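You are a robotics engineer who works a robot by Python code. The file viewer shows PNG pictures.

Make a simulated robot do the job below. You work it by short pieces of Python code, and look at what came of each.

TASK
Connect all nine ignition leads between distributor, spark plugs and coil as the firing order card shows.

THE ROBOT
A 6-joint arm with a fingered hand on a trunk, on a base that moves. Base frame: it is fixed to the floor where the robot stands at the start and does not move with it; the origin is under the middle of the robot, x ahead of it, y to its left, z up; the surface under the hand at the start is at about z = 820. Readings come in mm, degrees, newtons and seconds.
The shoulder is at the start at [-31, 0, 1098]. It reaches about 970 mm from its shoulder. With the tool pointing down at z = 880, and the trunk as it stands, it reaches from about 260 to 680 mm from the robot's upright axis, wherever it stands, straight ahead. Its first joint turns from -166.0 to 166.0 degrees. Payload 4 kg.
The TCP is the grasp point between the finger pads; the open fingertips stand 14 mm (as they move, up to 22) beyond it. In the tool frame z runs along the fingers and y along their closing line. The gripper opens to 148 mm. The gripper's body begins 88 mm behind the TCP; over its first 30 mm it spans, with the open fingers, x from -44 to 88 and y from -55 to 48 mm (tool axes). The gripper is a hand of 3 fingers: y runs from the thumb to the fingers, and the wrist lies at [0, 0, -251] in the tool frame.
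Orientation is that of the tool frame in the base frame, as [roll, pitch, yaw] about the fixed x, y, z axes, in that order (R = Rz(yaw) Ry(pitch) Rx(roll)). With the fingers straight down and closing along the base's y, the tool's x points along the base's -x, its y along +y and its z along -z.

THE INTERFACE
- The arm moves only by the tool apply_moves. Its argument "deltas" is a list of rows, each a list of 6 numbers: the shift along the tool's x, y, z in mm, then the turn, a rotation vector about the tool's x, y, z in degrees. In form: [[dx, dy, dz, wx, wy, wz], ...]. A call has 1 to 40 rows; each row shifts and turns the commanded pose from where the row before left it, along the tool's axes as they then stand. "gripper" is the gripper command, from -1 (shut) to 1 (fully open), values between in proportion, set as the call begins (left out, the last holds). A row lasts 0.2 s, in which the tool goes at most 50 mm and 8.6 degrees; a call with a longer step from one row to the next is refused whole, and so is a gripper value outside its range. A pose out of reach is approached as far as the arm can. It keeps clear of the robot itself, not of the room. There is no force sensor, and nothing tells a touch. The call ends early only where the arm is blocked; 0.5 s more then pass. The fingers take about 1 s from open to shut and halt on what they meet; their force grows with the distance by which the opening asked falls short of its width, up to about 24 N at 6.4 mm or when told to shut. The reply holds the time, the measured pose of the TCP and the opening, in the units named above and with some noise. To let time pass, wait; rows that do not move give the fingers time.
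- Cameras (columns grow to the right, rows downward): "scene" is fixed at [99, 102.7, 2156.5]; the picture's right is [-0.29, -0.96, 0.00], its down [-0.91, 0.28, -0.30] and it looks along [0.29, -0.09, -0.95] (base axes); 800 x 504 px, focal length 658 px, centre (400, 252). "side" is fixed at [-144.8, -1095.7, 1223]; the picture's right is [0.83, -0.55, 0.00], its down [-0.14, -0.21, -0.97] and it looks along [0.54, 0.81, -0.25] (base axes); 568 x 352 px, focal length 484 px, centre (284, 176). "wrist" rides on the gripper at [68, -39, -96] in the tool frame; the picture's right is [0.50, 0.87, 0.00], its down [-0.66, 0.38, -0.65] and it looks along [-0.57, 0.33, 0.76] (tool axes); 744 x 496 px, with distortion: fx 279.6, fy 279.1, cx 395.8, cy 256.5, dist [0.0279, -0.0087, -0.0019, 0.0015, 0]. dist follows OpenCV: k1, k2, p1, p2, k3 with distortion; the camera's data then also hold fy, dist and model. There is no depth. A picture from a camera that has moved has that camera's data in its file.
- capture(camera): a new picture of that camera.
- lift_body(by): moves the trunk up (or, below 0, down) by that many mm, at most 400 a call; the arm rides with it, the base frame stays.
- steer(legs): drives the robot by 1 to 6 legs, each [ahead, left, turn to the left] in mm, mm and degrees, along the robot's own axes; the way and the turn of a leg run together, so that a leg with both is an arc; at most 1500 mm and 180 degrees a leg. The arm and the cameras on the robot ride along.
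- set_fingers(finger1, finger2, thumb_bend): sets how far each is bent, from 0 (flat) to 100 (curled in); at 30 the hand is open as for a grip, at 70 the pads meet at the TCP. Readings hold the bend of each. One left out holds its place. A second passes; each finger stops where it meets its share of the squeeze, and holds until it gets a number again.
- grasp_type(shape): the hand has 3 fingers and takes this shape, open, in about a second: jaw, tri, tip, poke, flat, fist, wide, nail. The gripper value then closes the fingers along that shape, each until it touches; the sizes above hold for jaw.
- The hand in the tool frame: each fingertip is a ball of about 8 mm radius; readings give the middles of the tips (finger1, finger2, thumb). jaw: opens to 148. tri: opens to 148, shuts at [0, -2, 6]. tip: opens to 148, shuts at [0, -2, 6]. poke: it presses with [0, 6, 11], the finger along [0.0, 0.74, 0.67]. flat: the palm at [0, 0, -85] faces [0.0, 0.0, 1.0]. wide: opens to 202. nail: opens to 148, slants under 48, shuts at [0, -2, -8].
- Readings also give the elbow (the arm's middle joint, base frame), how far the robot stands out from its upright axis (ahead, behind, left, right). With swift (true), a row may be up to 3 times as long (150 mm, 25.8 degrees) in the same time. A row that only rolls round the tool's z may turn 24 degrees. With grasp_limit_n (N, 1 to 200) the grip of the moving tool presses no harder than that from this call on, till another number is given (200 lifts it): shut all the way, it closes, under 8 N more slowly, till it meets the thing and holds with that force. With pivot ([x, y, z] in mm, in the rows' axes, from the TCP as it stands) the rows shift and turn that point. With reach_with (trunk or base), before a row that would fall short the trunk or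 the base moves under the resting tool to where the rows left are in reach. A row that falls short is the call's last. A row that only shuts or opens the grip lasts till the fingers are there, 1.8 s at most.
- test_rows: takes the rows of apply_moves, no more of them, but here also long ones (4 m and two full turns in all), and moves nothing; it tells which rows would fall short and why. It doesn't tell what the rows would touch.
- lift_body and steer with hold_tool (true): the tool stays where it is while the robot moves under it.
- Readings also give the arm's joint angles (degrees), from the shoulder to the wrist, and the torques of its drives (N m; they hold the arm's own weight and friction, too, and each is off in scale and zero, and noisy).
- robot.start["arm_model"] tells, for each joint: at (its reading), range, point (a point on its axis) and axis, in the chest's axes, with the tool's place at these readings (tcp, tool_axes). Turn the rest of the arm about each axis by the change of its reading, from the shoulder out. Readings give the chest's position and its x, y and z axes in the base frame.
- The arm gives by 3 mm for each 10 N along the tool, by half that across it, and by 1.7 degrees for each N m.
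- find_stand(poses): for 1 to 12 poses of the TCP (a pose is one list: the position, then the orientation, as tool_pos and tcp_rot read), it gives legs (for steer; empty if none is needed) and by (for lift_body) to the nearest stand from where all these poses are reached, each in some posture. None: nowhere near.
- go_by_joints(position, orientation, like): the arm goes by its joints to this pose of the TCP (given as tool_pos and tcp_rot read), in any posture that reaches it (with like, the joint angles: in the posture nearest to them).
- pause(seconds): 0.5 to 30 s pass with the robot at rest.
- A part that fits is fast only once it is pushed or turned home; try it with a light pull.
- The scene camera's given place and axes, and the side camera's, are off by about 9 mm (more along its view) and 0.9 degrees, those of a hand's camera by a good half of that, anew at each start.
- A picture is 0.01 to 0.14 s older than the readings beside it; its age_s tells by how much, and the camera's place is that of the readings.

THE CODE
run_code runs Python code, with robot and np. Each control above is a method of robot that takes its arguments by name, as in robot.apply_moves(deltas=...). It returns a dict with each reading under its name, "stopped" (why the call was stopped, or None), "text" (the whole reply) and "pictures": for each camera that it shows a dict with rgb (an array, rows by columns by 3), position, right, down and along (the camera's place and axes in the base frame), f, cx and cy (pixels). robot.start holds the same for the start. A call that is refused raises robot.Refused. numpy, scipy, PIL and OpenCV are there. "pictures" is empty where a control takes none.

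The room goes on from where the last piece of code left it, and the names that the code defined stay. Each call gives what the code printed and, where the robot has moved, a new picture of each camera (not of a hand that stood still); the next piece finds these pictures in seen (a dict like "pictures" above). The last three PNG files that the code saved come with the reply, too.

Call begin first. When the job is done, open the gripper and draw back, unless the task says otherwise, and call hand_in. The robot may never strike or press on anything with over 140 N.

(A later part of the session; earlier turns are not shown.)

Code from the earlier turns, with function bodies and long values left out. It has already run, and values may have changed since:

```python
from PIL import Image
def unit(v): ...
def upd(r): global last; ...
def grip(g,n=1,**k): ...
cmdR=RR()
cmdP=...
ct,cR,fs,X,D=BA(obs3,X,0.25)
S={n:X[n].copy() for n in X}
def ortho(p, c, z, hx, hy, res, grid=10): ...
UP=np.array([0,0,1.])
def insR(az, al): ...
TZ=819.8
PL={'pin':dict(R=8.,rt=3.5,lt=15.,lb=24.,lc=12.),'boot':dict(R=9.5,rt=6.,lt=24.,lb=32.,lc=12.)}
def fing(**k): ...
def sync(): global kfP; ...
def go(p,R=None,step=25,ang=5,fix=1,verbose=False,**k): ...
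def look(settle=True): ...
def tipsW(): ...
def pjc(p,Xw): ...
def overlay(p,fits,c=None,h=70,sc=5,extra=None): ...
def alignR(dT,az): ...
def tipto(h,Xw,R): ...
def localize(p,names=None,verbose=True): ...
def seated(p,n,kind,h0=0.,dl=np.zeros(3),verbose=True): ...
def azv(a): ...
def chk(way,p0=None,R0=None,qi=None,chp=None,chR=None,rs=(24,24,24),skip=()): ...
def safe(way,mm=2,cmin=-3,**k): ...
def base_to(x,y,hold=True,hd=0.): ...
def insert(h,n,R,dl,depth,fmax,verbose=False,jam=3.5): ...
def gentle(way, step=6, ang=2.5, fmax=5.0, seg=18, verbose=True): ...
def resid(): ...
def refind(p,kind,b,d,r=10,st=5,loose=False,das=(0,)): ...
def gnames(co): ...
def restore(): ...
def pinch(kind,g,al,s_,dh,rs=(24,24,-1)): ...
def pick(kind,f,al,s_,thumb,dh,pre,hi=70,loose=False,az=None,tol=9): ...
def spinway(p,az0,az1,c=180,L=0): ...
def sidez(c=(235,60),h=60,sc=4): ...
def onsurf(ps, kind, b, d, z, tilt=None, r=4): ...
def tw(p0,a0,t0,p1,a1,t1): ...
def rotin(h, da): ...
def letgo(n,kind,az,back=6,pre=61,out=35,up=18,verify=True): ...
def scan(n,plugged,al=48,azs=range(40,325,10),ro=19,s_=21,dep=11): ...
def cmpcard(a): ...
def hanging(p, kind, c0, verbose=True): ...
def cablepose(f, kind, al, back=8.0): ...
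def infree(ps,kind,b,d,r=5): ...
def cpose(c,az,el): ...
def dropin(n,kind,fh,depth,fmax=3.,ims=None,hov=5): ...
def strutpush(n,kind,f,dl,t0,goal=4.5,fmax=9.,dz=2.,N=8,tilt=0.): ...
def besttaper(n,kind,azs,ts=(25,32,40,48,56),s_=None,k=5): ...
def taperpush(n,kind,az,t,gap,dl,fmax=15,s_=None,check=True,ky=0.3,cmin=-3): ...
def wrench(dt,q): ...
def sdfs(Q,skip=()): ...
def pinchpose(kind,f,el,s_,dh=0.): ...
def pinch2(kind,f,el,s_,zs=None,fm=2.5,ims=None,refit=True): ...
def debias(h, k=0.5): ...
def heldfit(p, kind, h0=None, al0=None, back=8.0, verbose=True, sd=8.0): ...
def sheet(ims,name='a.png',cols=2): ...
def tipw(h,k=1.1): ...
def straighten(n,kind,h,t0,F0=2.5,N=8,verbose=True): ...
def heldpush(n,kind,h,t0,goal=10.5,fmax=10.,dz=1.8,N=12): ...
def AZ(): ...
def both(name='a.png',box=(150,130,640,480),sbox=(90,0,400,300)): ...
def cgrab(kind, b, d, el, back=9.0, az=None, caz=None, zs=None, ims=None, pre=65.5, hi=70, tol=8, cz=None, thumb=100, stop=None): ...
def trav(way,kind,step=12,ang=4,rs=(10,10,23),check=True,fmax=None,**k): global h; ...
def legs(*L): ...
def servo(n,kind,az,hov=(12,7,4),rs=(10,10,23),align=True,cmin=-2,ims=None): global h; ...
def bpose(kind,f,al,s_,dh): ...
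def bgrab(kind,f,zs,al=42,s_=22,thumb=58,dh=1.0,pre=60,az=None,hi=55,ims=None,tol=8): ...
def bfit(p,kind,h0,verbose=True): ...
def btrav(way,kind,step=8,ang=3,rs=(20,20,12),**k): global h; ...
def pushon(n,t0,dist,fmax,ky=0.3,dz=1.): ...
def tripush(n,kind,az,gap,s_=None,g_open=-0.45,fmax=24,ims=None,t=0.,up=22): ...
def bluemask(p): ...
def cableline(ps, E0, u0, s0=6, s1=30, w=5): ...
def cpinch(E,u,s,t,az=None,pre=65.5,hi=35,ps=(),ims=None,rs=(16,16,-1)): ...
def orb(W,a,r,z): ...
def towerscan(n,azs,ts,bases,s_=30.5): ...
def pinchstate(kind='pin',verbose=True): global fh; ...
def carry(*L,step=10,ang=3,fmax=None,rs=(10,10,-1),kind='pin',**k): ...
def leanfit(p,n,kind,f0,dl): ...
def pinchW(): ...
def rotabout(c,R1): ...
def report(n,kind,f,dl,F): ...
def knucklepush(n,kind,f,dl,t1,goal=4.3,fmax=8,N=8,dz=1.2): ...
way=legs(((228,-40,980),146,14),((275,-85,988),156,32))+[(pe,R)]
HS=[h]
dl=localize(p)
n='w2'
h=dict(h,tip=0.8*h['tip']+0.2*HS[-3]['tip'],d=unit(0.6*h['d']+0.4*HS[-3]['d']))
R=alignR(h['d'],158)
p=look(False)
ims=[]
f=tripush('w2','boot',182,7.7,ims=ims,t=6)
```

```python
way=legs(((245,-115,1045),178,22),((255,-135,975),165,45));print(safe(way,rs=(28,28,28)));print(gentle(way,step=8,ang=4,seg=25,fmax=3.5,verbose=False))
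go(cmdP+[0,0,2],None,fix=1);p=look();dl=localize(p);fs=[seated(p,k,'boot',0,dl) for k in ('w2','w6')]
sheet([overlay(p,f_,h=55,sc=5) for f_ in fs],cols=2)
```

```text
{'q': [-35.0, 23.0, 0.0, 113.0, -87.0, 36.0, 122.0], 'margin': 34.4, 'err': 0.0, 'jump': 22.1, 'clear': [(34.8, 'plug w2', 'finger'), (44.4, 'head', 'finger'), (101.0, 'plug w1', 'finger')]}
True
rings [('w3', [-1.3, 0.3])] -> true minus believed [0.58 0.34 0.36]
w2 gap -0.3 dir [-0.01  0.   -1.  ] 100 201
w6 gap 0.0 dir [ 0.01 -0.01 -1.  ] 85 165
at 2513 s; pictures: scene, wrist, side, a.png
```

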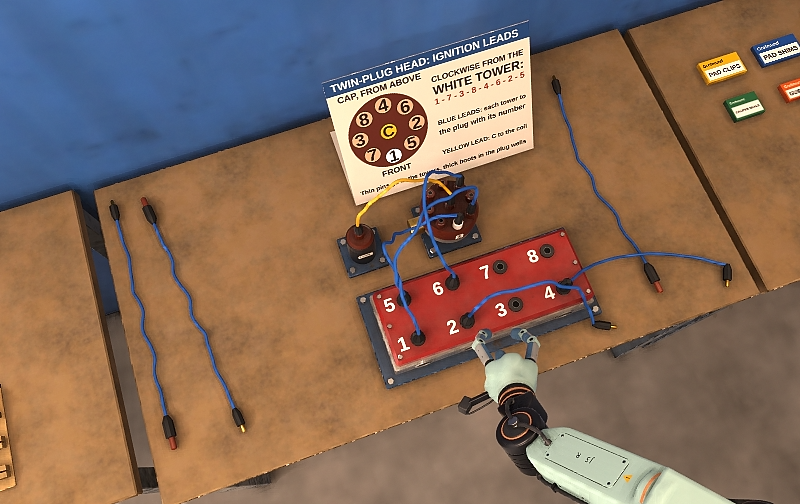

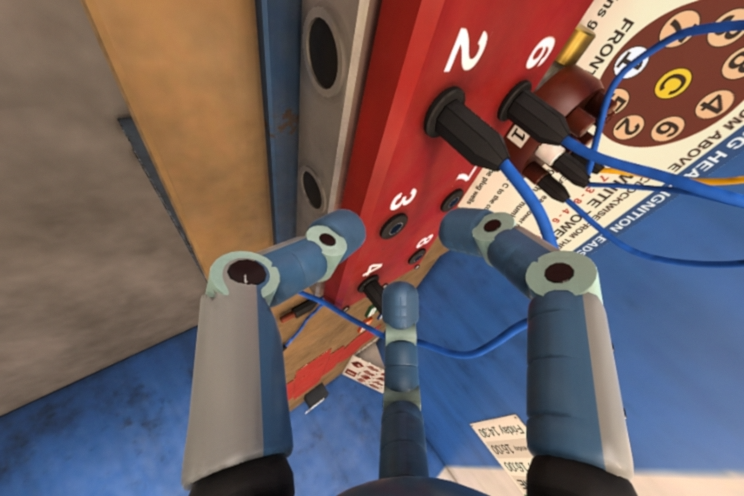

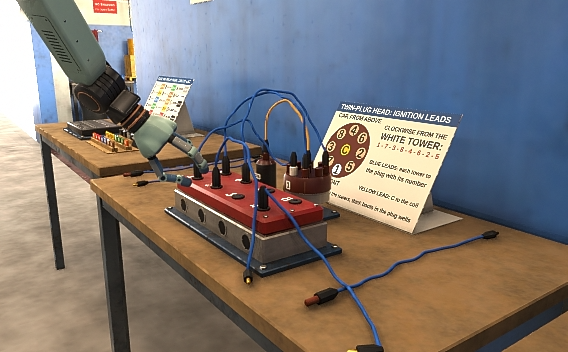

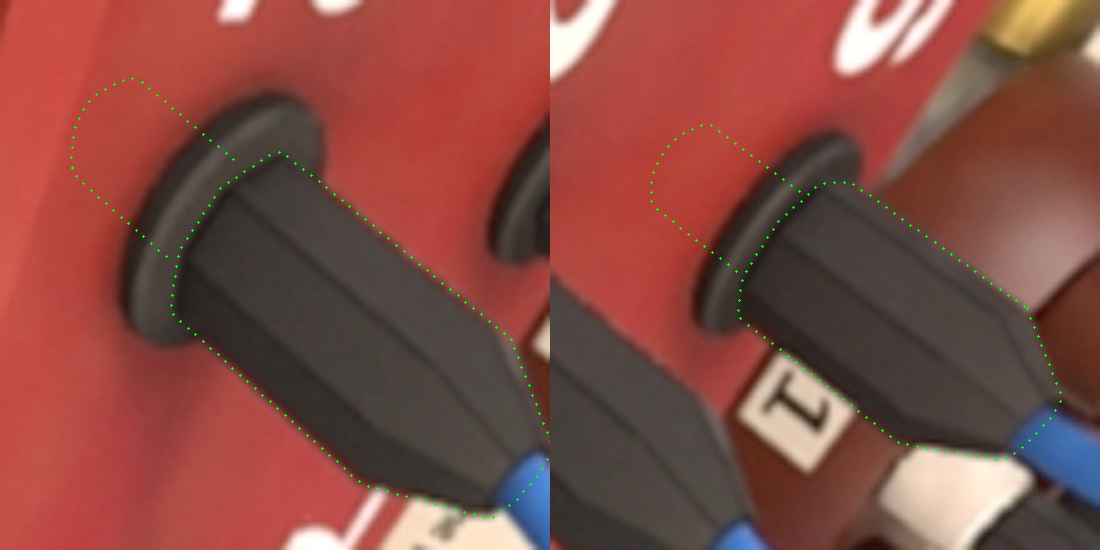

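```python
way=legs(((225,-130,1040),178,22),((190,-200,1090),200,0));print(safe(way,rs=(28,28,28)));print(gentle(way,step=10,ang=4,seg=30,fmax=3.5,verbose=False))
fing(finger1=50,finger2=50);fing(thumb_bend=100)
base_to(-230,-520)
way=legs(((180,-400,1080),235,0),((215,-440,940),240,5));print(safe(way,rs=(45,45,-1)));print(gentle(way,step=12,ang=4,seg=40,fmax=3.5,verbose=False))
go(cmdP-[0,0,2],None,fix=1);p1=look();Image.fromarray(ortho(p1,(255,-375),828,65,80,0.2)).save('a.png')
```

```text
{'q': [-18.0, 14.0, 0.0, 89.0, -3.0, 69.0, -2.0], 'margin': 35.7, 'err': 0.0, 'jump': 21.2, 'clear': [(46.1, 'plug w2', 'finger'), (65.6, 'head', 'finger'), (107.9, 'plug w1', 'finger')]}
True
bend [50.0, 50.0, 59.0] tips [[39.3, 21.8, 6.3], [-38.6, 21.8, 6.1], [0.3, -27.8, 6.4]]
bend [50.0, 50.0, 100.0] tips [[39.3, 21.8, 6.3], [-38.6, 21.8, 6.1], [0.8, 26.3, -33.4]]
base [-235.6, -523.7, 0.1] None []
{'q': [-8.0, 18.0, 0.0, 110.0, 4.0, 40.0, -55.0], 'margin': 37.3, 'err': 0.0, 'jump': 6.1, 'clear': [(82.1, 'head', 'finger'), (108.2, 'table', 'finger'), (131.4, 'plug w4', 'finger')]}
True
at 2539 s; pictures: scene, wrist, side, a.png
```

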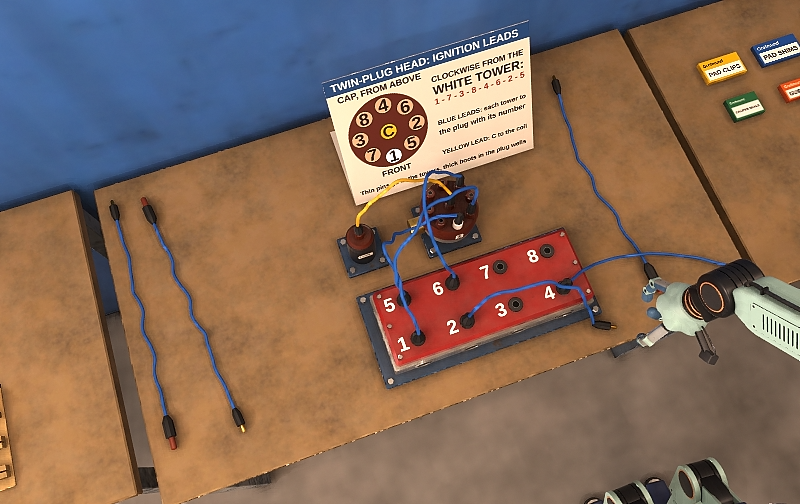

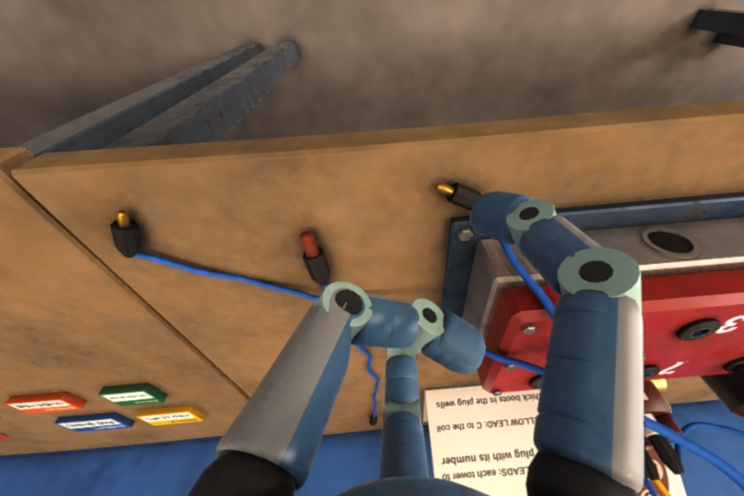

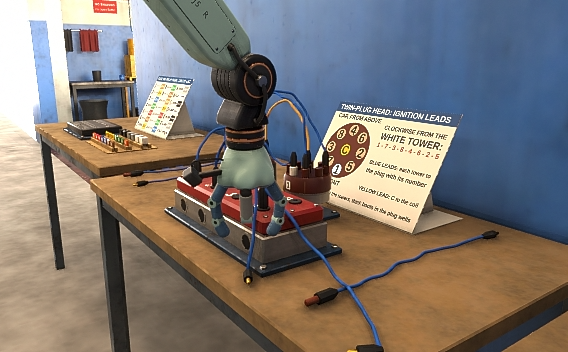

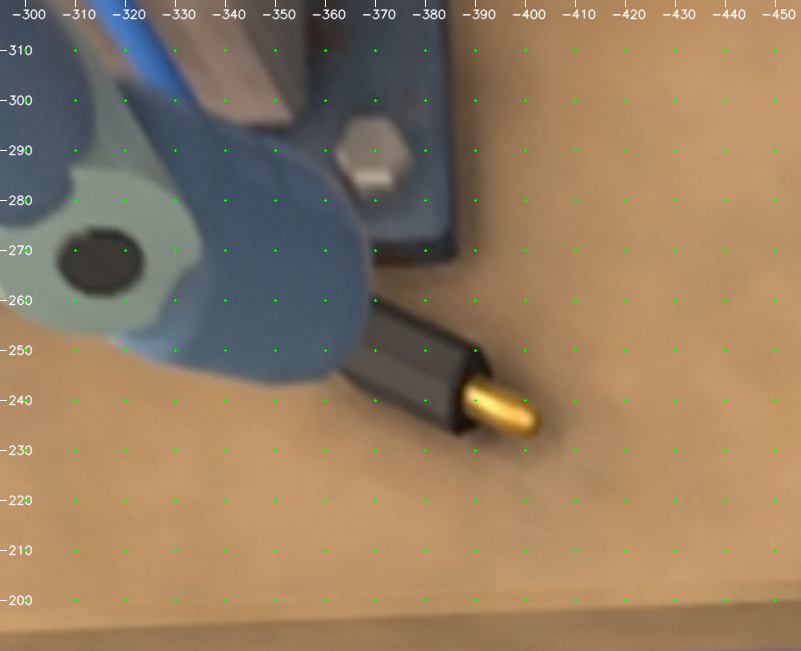

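```python
way=legs(((222,-395,905),240,12));print(safe(way,rs=(45,45,-1)));print(gentle(way,step=8,ang=4,seg=25,fmax=3.5,verbose=False))
go(cmdP-[0,0,2],None,fix=1);p1=look()
way=legs(((228,-400,895),272,15));print(safe(way,rs=(45,45,-1)));print(gentle(way,step=8,ang=4,seg=25,fmax=3.5,verbose=False))
go(cmdP-[0,0,2],None,fix=1);p2=look()
f=onsurf([p1,p2],'pin',(241,-390,828),azv(245),TZ,None,r=3);E0=f['b']-f['d']*34;print(E0)
E,u=cableline([p1,p2],E0,unit(azv(65)*0.4+UP),w=6)
sheet([overlay(q_,f,c=pjc(q_,E[None])[0],h=60,sc=5,extra=E+np.arange(0,40,4.)[:,None]*u) for q_ in (p1,p2)])
```

```text
{'q': [-11.0, 22.0, 0.0, 112.0, 15.0, 30.0, -62.0], 'margin': 35.0, 'err': 0.0, 'jump': 6.4, 'clear': [(37.1, 'head', 'finger'), (76.0, 'table', 'finger'), (97.1, 'plug w4', 'finger')]}
True
{'q': [-7.0, 26.0, 0.0, 106.0, 22.0, 40.0, -102.0], 'margin': 36.2, 'err': 0.0, 'jump': 11.0, 'clear': [(20.1, 'head', 'finger'), (67.2, 'table', 'finger'), (77.0, 'plug w4', 'finger')]}
True
fit [ 241.88 -389.28  826.84] [-0.44 -0.9   0.01] az -116.2 tilt 0.8 roll 3 163 232 0.33
[ 256.9  -358.78  826.39]
cable: E [ 256.34 -359.35  826.76] u [0.36 0.26 0.89] az to plug 215.4 rise 63.5 obs [13, 13] rms 0.36
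at 2549 s; pictures: scene, wrist, side, a.png
```

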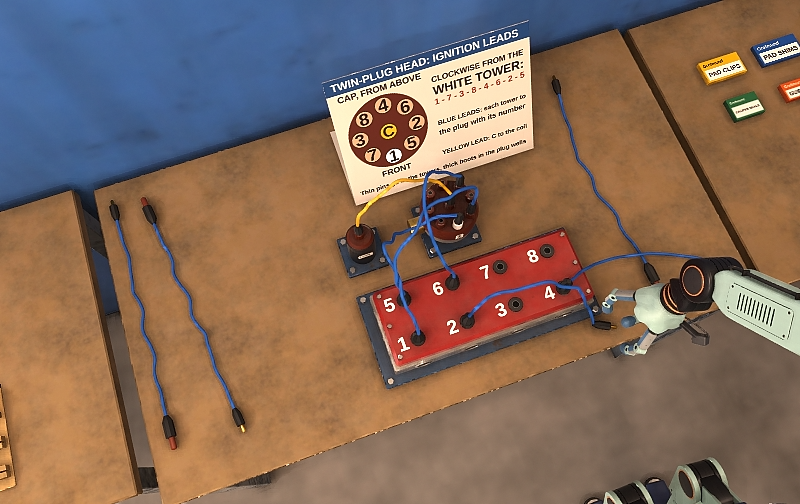

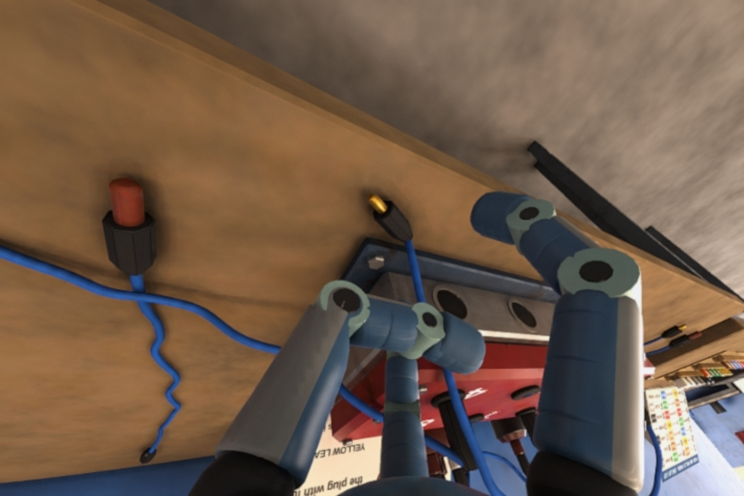

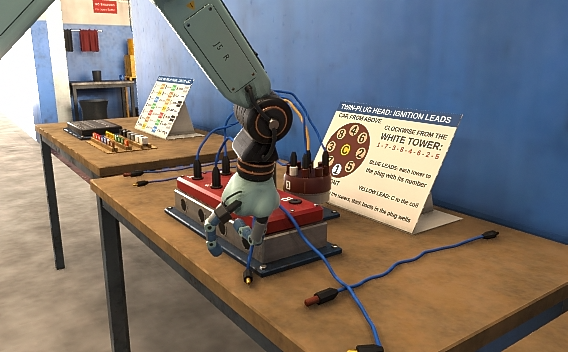

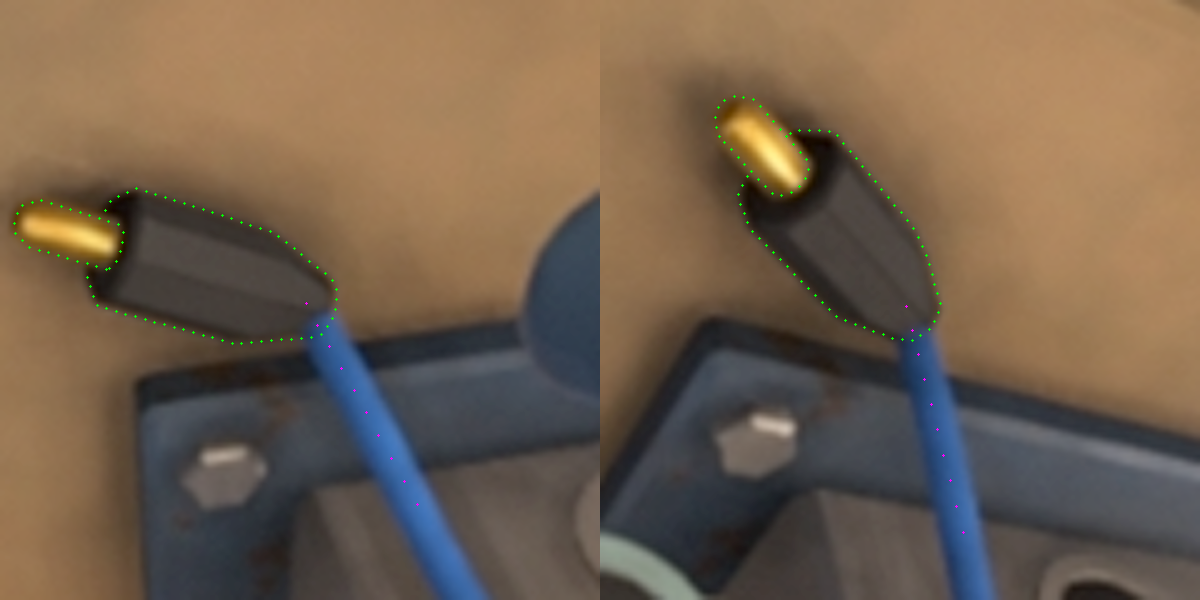

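```python
R_=insR(215.4,22);pp=E+u*20-R_@np.array([0,4.6,6.]);way=legs((pp+azv(215)*10+[0,0,45],215.4,22),(pp,215.4,22));c=chk(way,rs=(16,16,-1));print(c)
if c['jump']<30 and c['clear'][0][0]>1:
    fing(finger1=60,finger2=60);print(gentle(legs((cmdP+[-12,-5,5],250,18),(pp+azv(215)*28+[0,0,45],218,22)),step=8,ang=4,seg=25,fmax=3.5,verbose=False))
    ims=[];E2,u2=cpinch(E,u,20,22,ps=[p1,p2],ims=ims,hi=25)
    go(cmdP+[-3,-3,20],None,step=3,fix=0);go(cmdP+[-10,-10,55],None,step=6,fix=0);upd(robot.pause(seconds=1))
    p=look();fh=hanging(p,'pin',cmdP+cmdR@[0,4.6,6]-u2*18);fh['eT']=cmdR.T@(fh['end']-cmdP);ims.append(overlay(p,fh,c=(390,235),h=55,sc=4));sheet(ims)
```

```text
{'q': [-14.0, 30.0, 0.0, 114.0, 39.0, 9.0, -59.0], 'margin': 31.1, 'err': 0.0, 'jump': 11.9, 'clear': [(5.9, 'head', 'finger'), (18.1, 'table', 'finger'), (68.3, 'plug w4', 'finger')]}
bend [60.0, 60.0, 100.0] tips [[23.8, 14.0, 5.0], [-23.2, 14.2, 6.1], [-0.1, 27.4, -38.5]]
True
bend [65.0, 65.0, 100.0] tips [[15.4, 9.0, 5.3], [-15.0, 9.0, 6.5], [0.1, 28.4, -38.5]]
{'q': [-14.0, 30.0, 0.0, 114.0, 39.0, 9.0, -59.0], 'margin': 32.8, 'err': 0.0, 'jump': 9.5, 'clear': [(5.9, 'head', 'finger'), (18.1, 'table', 'finger'), (63.1, 'plug w4', 'finger')]}
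cable: E [ 256.45 -359.33  826.7 ] u [0.32 0.22 0.92] az to plug 215.1 rise 67.3 obs [2, 6, 8] rms 0.20
down True [0.03 0.25 0.57] left 0.0
bend [69.0, 69.0, 100.0] tips [[9.4, 2.9, 6.5], [-10.3, 2.5, 6.4], [-0.7, 28.0, -40.1]]
gap 19.7
hang: tip [ 244.5  -370.6   852.42] d [ 0.05  0.08 -1.  ] end [ 241.9  -374.53  902.5 ] end-pinch [ -6.    -5.83 -17.05] 75 119 0.19
at 2574 s; pictures: scene, wrist, side, a.png
```

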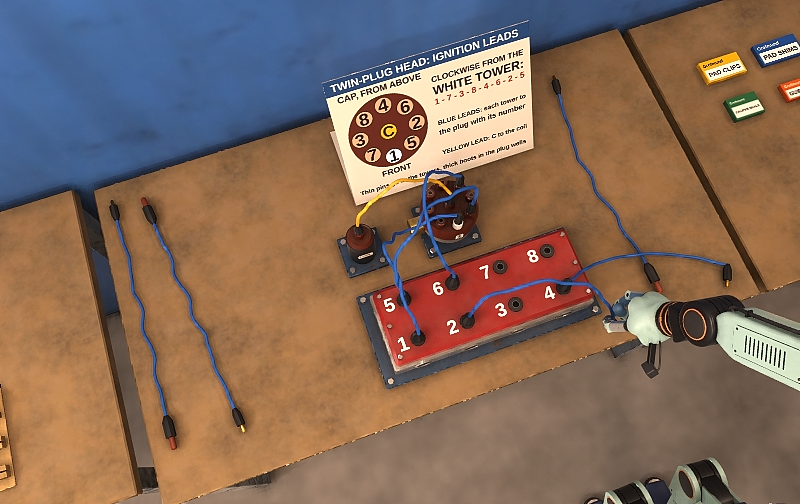

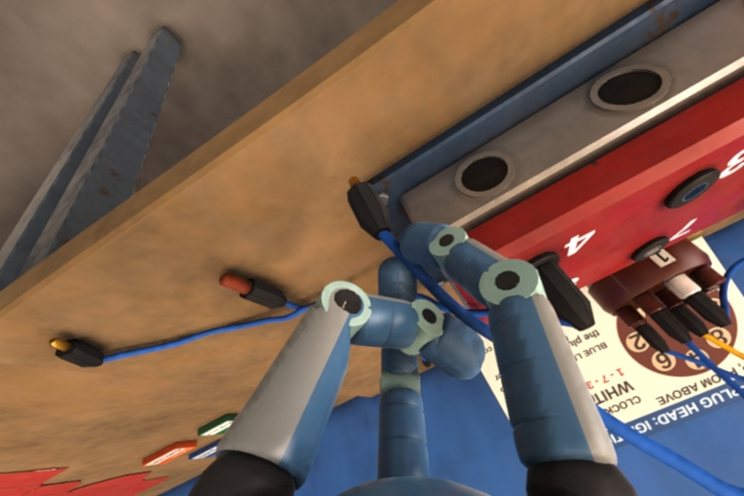

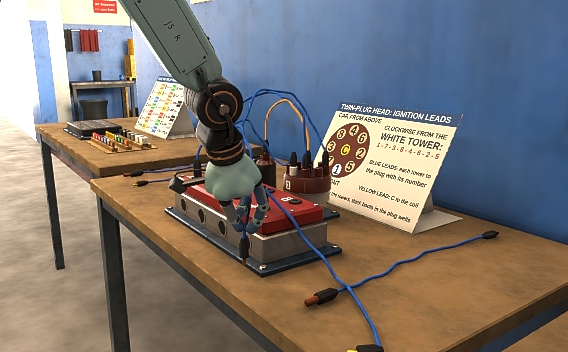

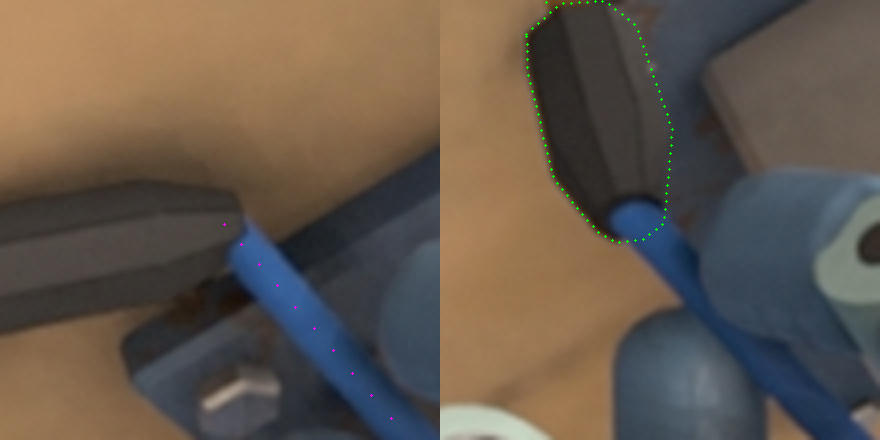

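```python
carry(((245,-355,1010),228,16),((290,-340,1095),250,12),((390,-345,1090),272,10))
base_to(-70,-480)
p,g=carry(((490,-345,1040),295,10),((535,-350,930),305,12),fmax=3.5)
```

```text
{'q': [-13.0, 44.0, 0.0, 37.0, 8.0, 89.0, -80.0], 'margin': 26.4, 'err': 0.0, 'jump': 12.7, 'clear': [(36.9, 'head', 'finger'), (81.9, 'plug w4', 'finger'), (113.8, 'table', 'finger')]}
az 228 al 47 yaw -5 len 19.5 d [0.05 0.03] 77 gap 18.2 res 0.1
az 250 al 40 yaw -10 len 21.3 d [-0.02  0.04] 89 gap 18.2 res 0.0
az 272 al 44 yaw -6 len 20.3 d [ 0.05 -0.05] 92 gap 18.2 res 0.0
base [-63.0, -480.9, 0.1] None []
{'q': [-8.0, 47.0, 0.0, 57.0, 10.0, 73.0, -121.0], 'margin': 40.6, 'err': 0.0, 'jump': 5.9, 'clear': [(56.7, 'head', 'finger'), (97.4, 'table', 'finger'), (112.3, 'cap', 'finger')]}
az 295 al 41 yaw -7 len 21.2 d [0.01 0.04] 82 gap 18.2 res 0.2
az 305 al 43 yaw -6 len 20.9 d [-0.03  0.03] 98 gap 18.5 res 0.3
at 2615 s; pictures: scene, wrist, side
```

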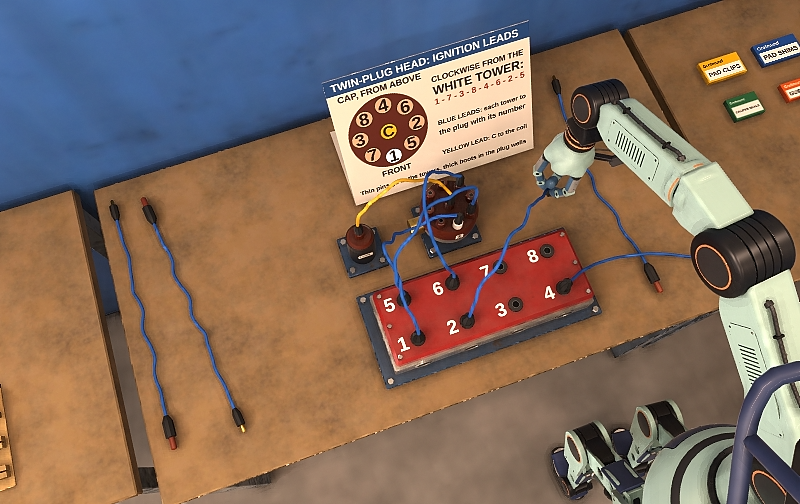

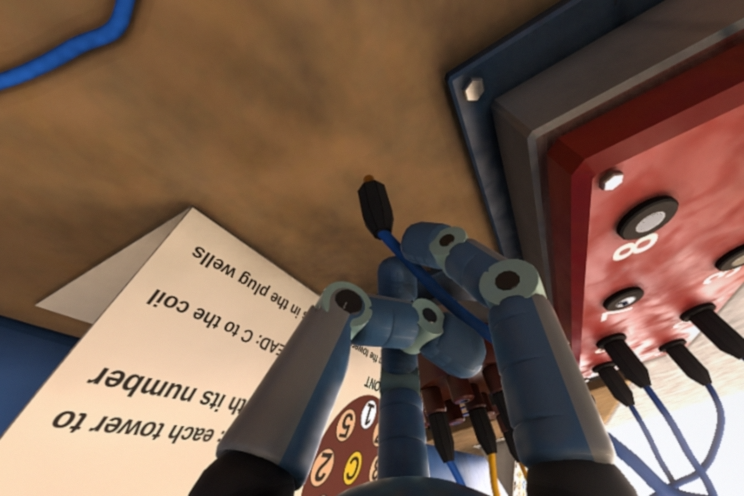

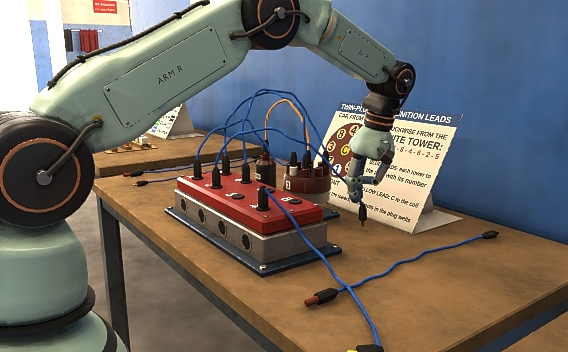

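```python
def laydown(tipxy,az,zs=None,kind='pin',rs=(10,10,-1)):
    zs=TZ if zs is None else zs;m=PL[kind];Lp=m['lt']+m['lb']+m['lc']-2-m['rt'];offE=fh['end']-[0,0,2]-cmdP
    c=np.r_[tipxy,zs+m['rt']];th1=np.arcsin((m['R']*0.93-m['rt']+1)/Lp)
    pts=[c+UP*(Lp+10)]+[c+Lp*(np.sin(th)*UP-np.cos(th)*azv(az))-UP*(1.0 if i<6 else 0) for i,th in enumerate(np.linspace(np.radians(88),th1,9))]
    way=[(q_-offE,cmdR.copy()) for q_ in pts];print(safe(way,rs=rs,cmin=0))
    go(*way[0],step=5,fix=0);upd(robot.pause(seconds=1))
    for w in way[1:]: go(*w,step=3,fix=0)
    return pts[-1]
Ej=laydown((555,-378),305);print(Ej,resid())
fing(finger1=65.5,finger2=65.5);upd(robot.pause(seconds=0.5));p1=look()
f=onsurf(p1,'pin',Ej+azv(305)*34,azv(305),TZ,None,r=4);E0=f['b']-f['d']*34;print(E0,pinchW())
Image.fromarray(overlay(p1,f,c=(375,225),h=65,sc=5)).save('a.png')
```

```text
{'q': [-9.0, 51.0, 0.0, 62.0, 10.0, 63.0, -121.0], 'margin': 42.3, 'err': 0.0, 'jump': 4.7, 'clear': [(20.4, 'table', 'finger'), (24.6, 'head', 'finger'), (92.3, 'cap', 'finger')]}
[ 529.36 -341.39  828.33] 0.8094927806034803
bend [65.0, 65.0, 100.0] tips [[15.2, 8.2, 5.8], [-14.8, 8.8, 5.5], [0.4, 27.2, -40.4]]
fit [ 547.02 -370.82  825.3 ] [ 0.99 -0.06 -0.15] az -3.4 tilt -8.7 roll 5 141 177 0.24
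[ 513.47 -368.81  830.44] [ 519.17 -330.72  849.43]
at 2634 s; pictures: scene, wrist, side, a.png
```

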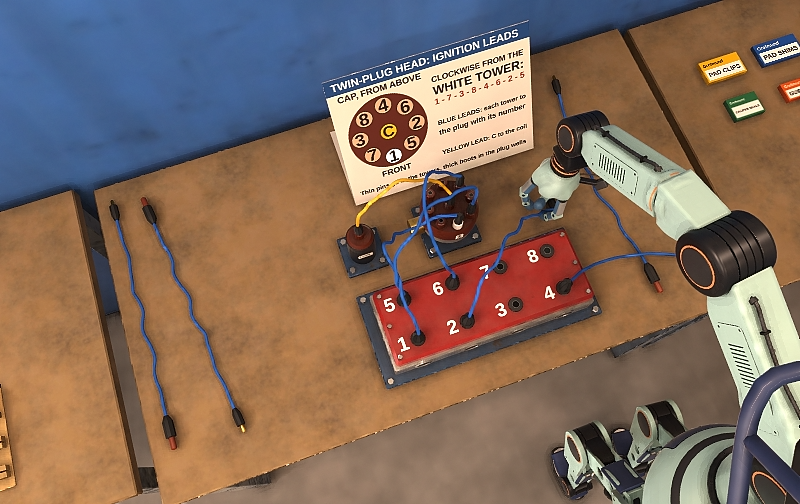

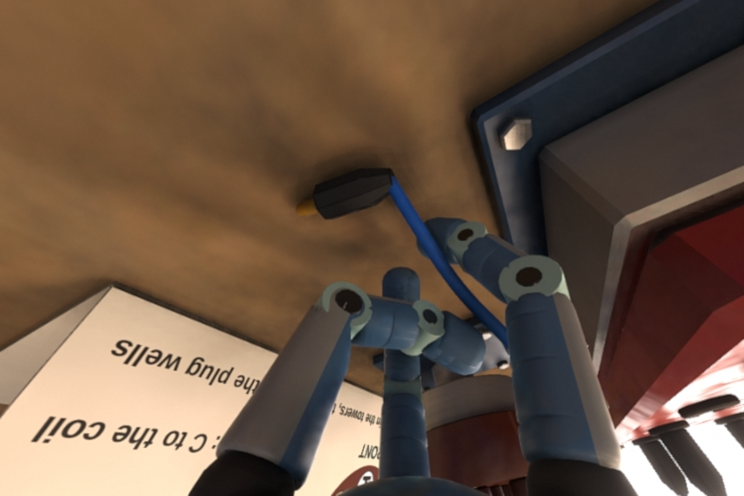

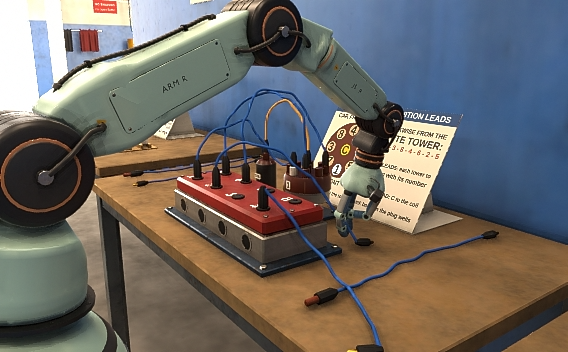

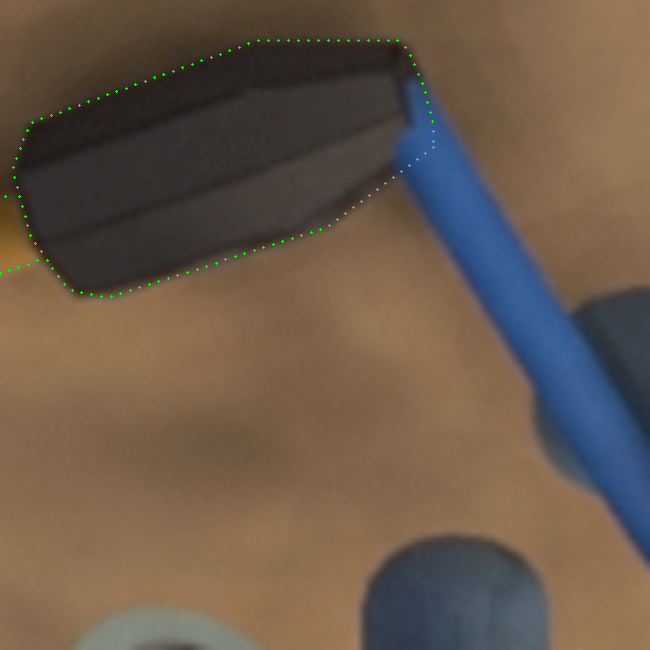

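```python
print(gentle([(cmdP+azv(235)*14+[0,0,4],None),(cmdP+azv(262)*40+[0,0,25],None),(cmdP+azv(275)*75+[0,0,55],None)],step=4,seg=14,fmax=2.5))
go(cmdP+[0,0,2],None,fix=1);p1=look();Image.fromarray(ortho(p1,(520,-385),828,65,80,0.2)).save('a.png')
```

```text
felt [0.5, 0.7, 0.7, 0.5, 0.5, 0.5, 0.6, 0.6, 0.6]
True
at 2646 s; pictures: scene, wrist, side, a.png
```

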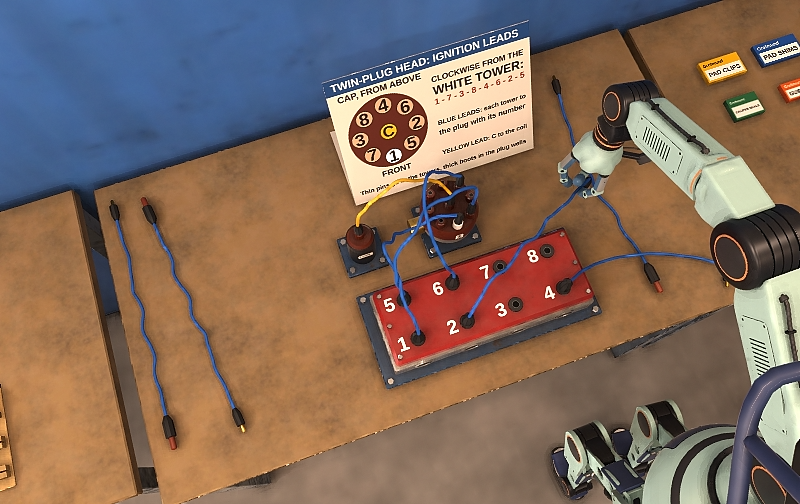

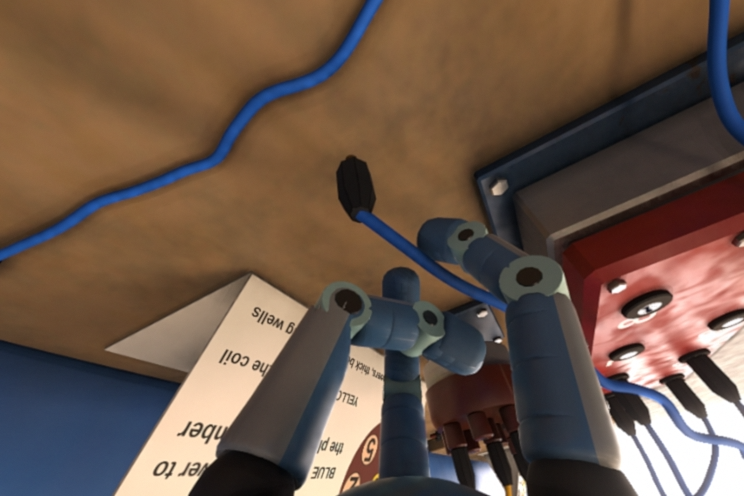

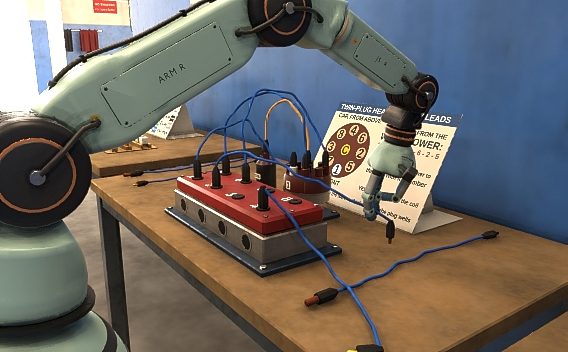

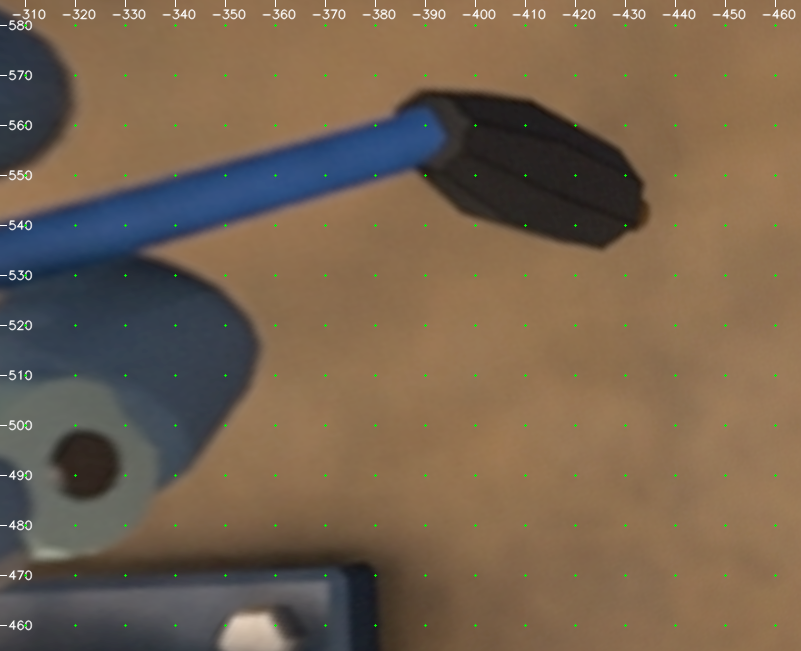

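```python
p=look();fh=hanging(p,'pin',(530,-437,895));z0=fh['tip'][2]-TZ;print(z0,cmdP)
c0=cmdP.copy();way=[(c0+[0,0,-z0-1]+azv(122)*48*np.cos(th)*0.8-UP*48*(1-np.sin(th)),cmdR.copy()) for th in np.radians([90,80,68,55,42,30,18])]
way=[w for w in way if w[0][2]>TZ+19];print(safe(way,rs=(16,16,-1),cmin=0))
for w in way: go(*w,step=3,fix=0)
p=look();Image.fromarray(ortho(p,(530,-435),828,65,80,0.2)).save('a.png')
```

```text
hang: tip [ 537.85 -440.97  847.56] d [ 0.01  0.01 -1.  ] end [ 537.47 -441.37  897.86] end-pinch [ 11.5  -36.05  -8.56] 102 119 0.25
27.761299433432328 [ 531.71 -413.24  910.55]
{'q': [-5.0, 48.0, 0.0, 69.0, 11.0, 60.0, -126.0], 'margin': 44.4, 'err': 0.0, 'jump': 2.5, 'clear': [(16.5, 'table', 'finger'), (19.2, 'head', 'finger'), (131.6, 'card', 'finger')]}
at 2656 s; pictures: scene, wrist, side, a.png
```

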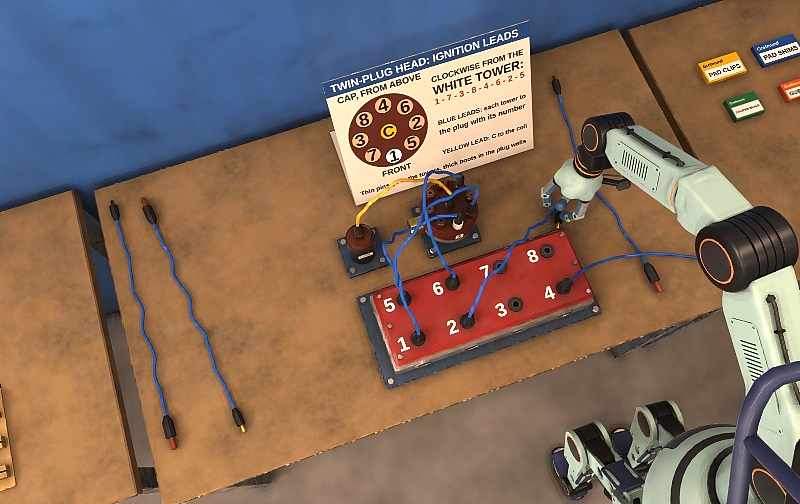

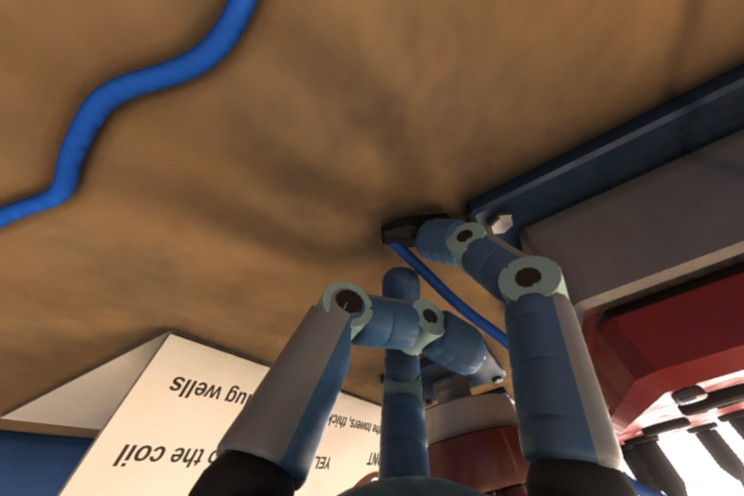

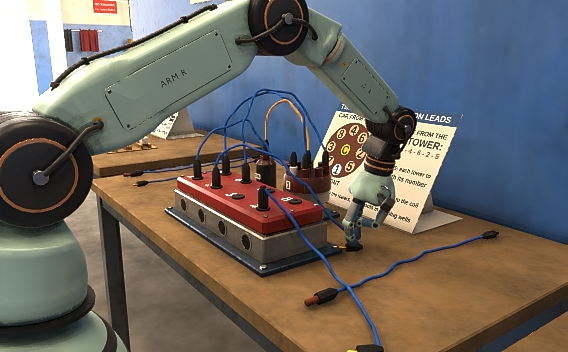

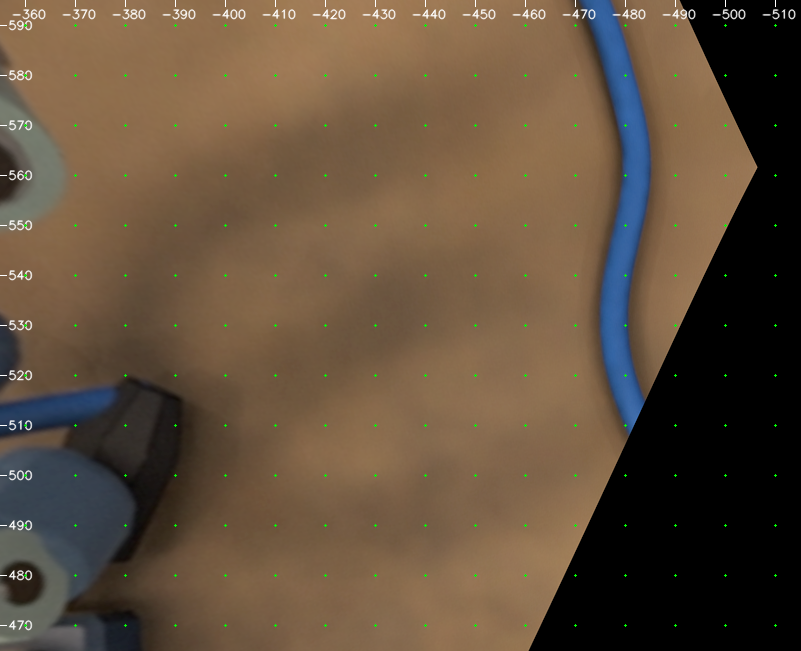

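```python
p1=look(False);print(gentle([(cmdP+azv(305)*22+[0,0,14],None)],step=4,seg=14,fmax=2.5))
R1=insR(322,14);go(rotabout(pinchW(),R1)+[0,0,6],R1,step=3,ang=3,fix=1);p2=look()
f=onsurf([p1,p2],'pin',(483,-376,828),azv(165),TZ,None,r=4);E0=f['b']-f['d']*34;print(E0)
E,u=cableline([p1,p2],E0,unit(azv(125)+UP*1.2),w=6)
sheet([overlay(q_,f,c=pjc(q_,E[None])[0],h=60,sc=5,extra=E+np.arange(0,40,4.)[:,None]*u) for q_ in (p1,p2)])
```

```text
felt [0.4, 0.8]
True
fit [ 485.99 -368.38  824.6 ] [-0.86  0.5  -0.11] az 149.7 tilt -6.6 roll 1 123 265 0.26
[ 515.15 -385.43  828.49]
cable: E [ 516.1  -382.8   827.32] u [-0.39  0.69  0.61] az to plug 299.2 rise 37.3 obs [13, 6] rms 0.53
at 2661 s; pictures: scene, wrist, side, a.png
```

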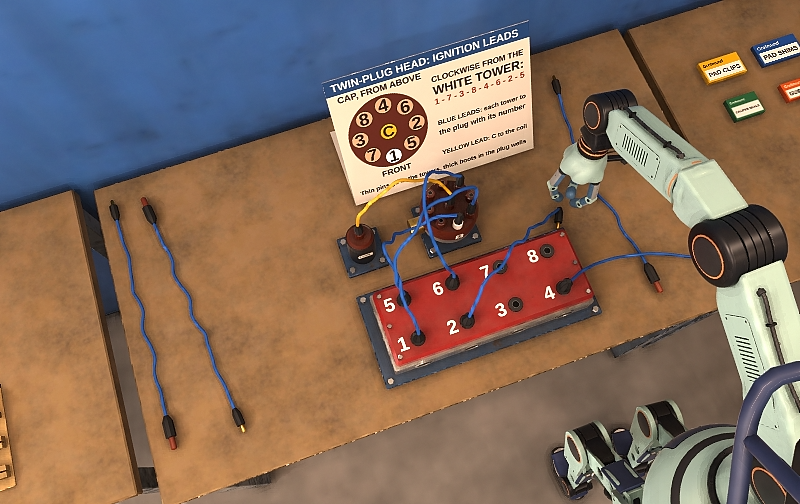

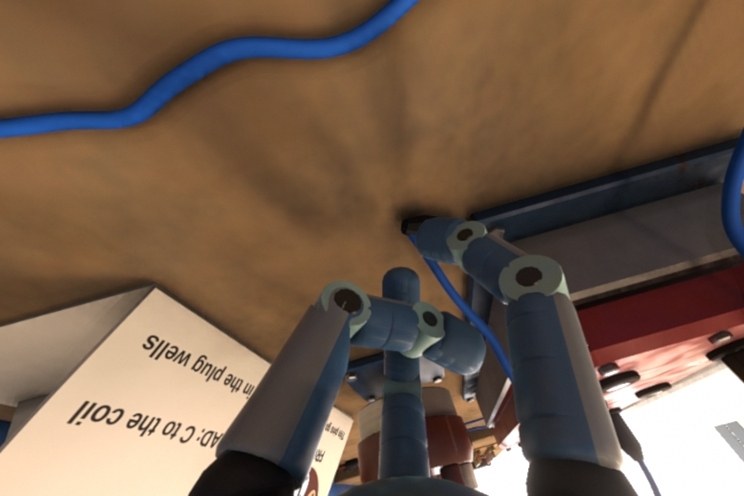

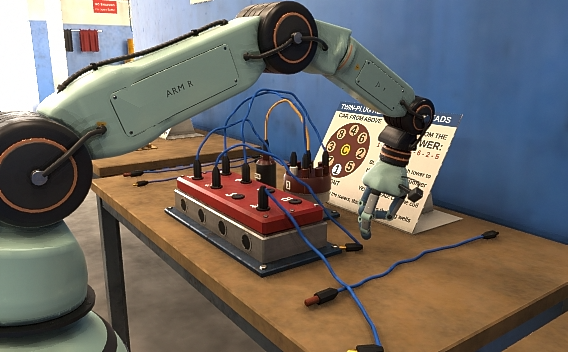

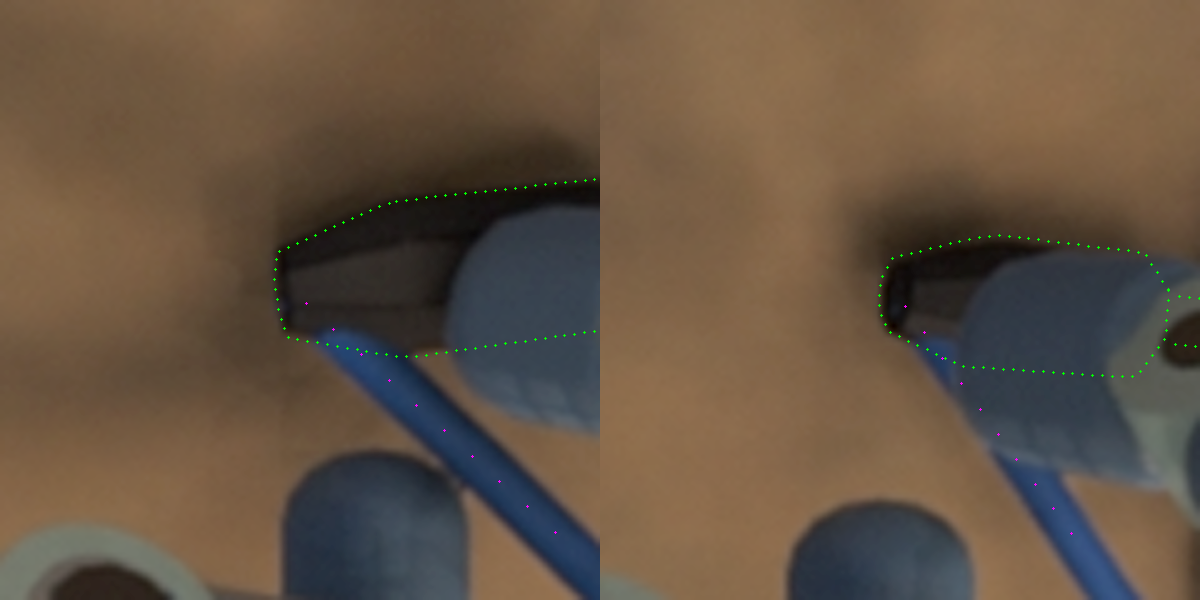

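```python
fing(finger1=55,finger2=55);R1=insR(290,14);go(np.array([520,-385,878.]),R1,step=4,ang=3,fix=1);p3=look()
E,u=cableline([p1,p3],E,u,s0=10,s1=40,w=5)
ims=[];E2,u2=cpinch(E,u,30,10,ps=[p1,p3],ims=ims,hi=25)
go(cmdP+[0,0,20],None,step=3,fix=0);go(cmdP+[5,-8,50],None,step=6,fix=0);upd(robot.pause(seconds=1))
p=look();fh=hanging(p,'pin',pinchW()-u2*28);fh['eT']=cmdR.T@(fh['end']-cmdP);ims.append(overlay(p,fh,c=(380,225),h=55,sc=4));sheet(ims)
```

```text
bend [55.0, 55.0, 100.0] tips [[30.7, 18.1, 6.3], [-30.9, 17.7, 6.6], [-0.6, 30.0, -37.2]]
cable: E [ 517.2  -382.06  826.45] u [ 0.14  0.72 -0.68] az to plug 258.8 rise -42.7 obs [15, 16] rms 0.50
bend [65.0, 65.0, 100.0] tips [[14.9, 9.4, 5.4], [-15.6, 9.5, 6.0], [-0.6, 30.0, -37.2]]
Traceback (most recent call last):
  File "code255", line 3, in <module>
    ims=[];E2,u2=cpinch(E,u,30,10,ps=[p1,p3],ims=ims,hi=25)
                 ~~~~~~^^^^^^^^^^^^^^^^^^^^^^^^^^^^^^^^^^^^
  File "code224", line 5, in cpinch
    way=legs((pp+[0,0,hi],az,t),(pp+[0,0,18],az,t));print(safe(way+[(pp,Rp)],rs=rs,cmin=-1))
                                                          ~~~~^^^^^^^^^^^^^^^^^^^^^^^^^^^^^
  File "code54", line 53, in safe
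    if c['margin']<mm or c['err']>1 or c['jump']>35 or c['clear'][0][0]<cmin: raise RuntimeError('unsafe '+str(c))
                                                                              ^^^^^^^^^^^^^^^^^^^^^^^^^^^^^^^^^^^^
RuntimeError: unsafe {'q': [-7.0, 48.0, 0.0, 77.0, 12.0, 44.0, -81.0], 'margin': 58.4, 'err': 0.0, 'jump': 9.4, 'clear': [(-21.1, 'table', 'finger'), (11.0, 'head', 'finger'), (95.7, 'card', 'finger')]}
at 2667 s; pictures: scene, wrist, side
```

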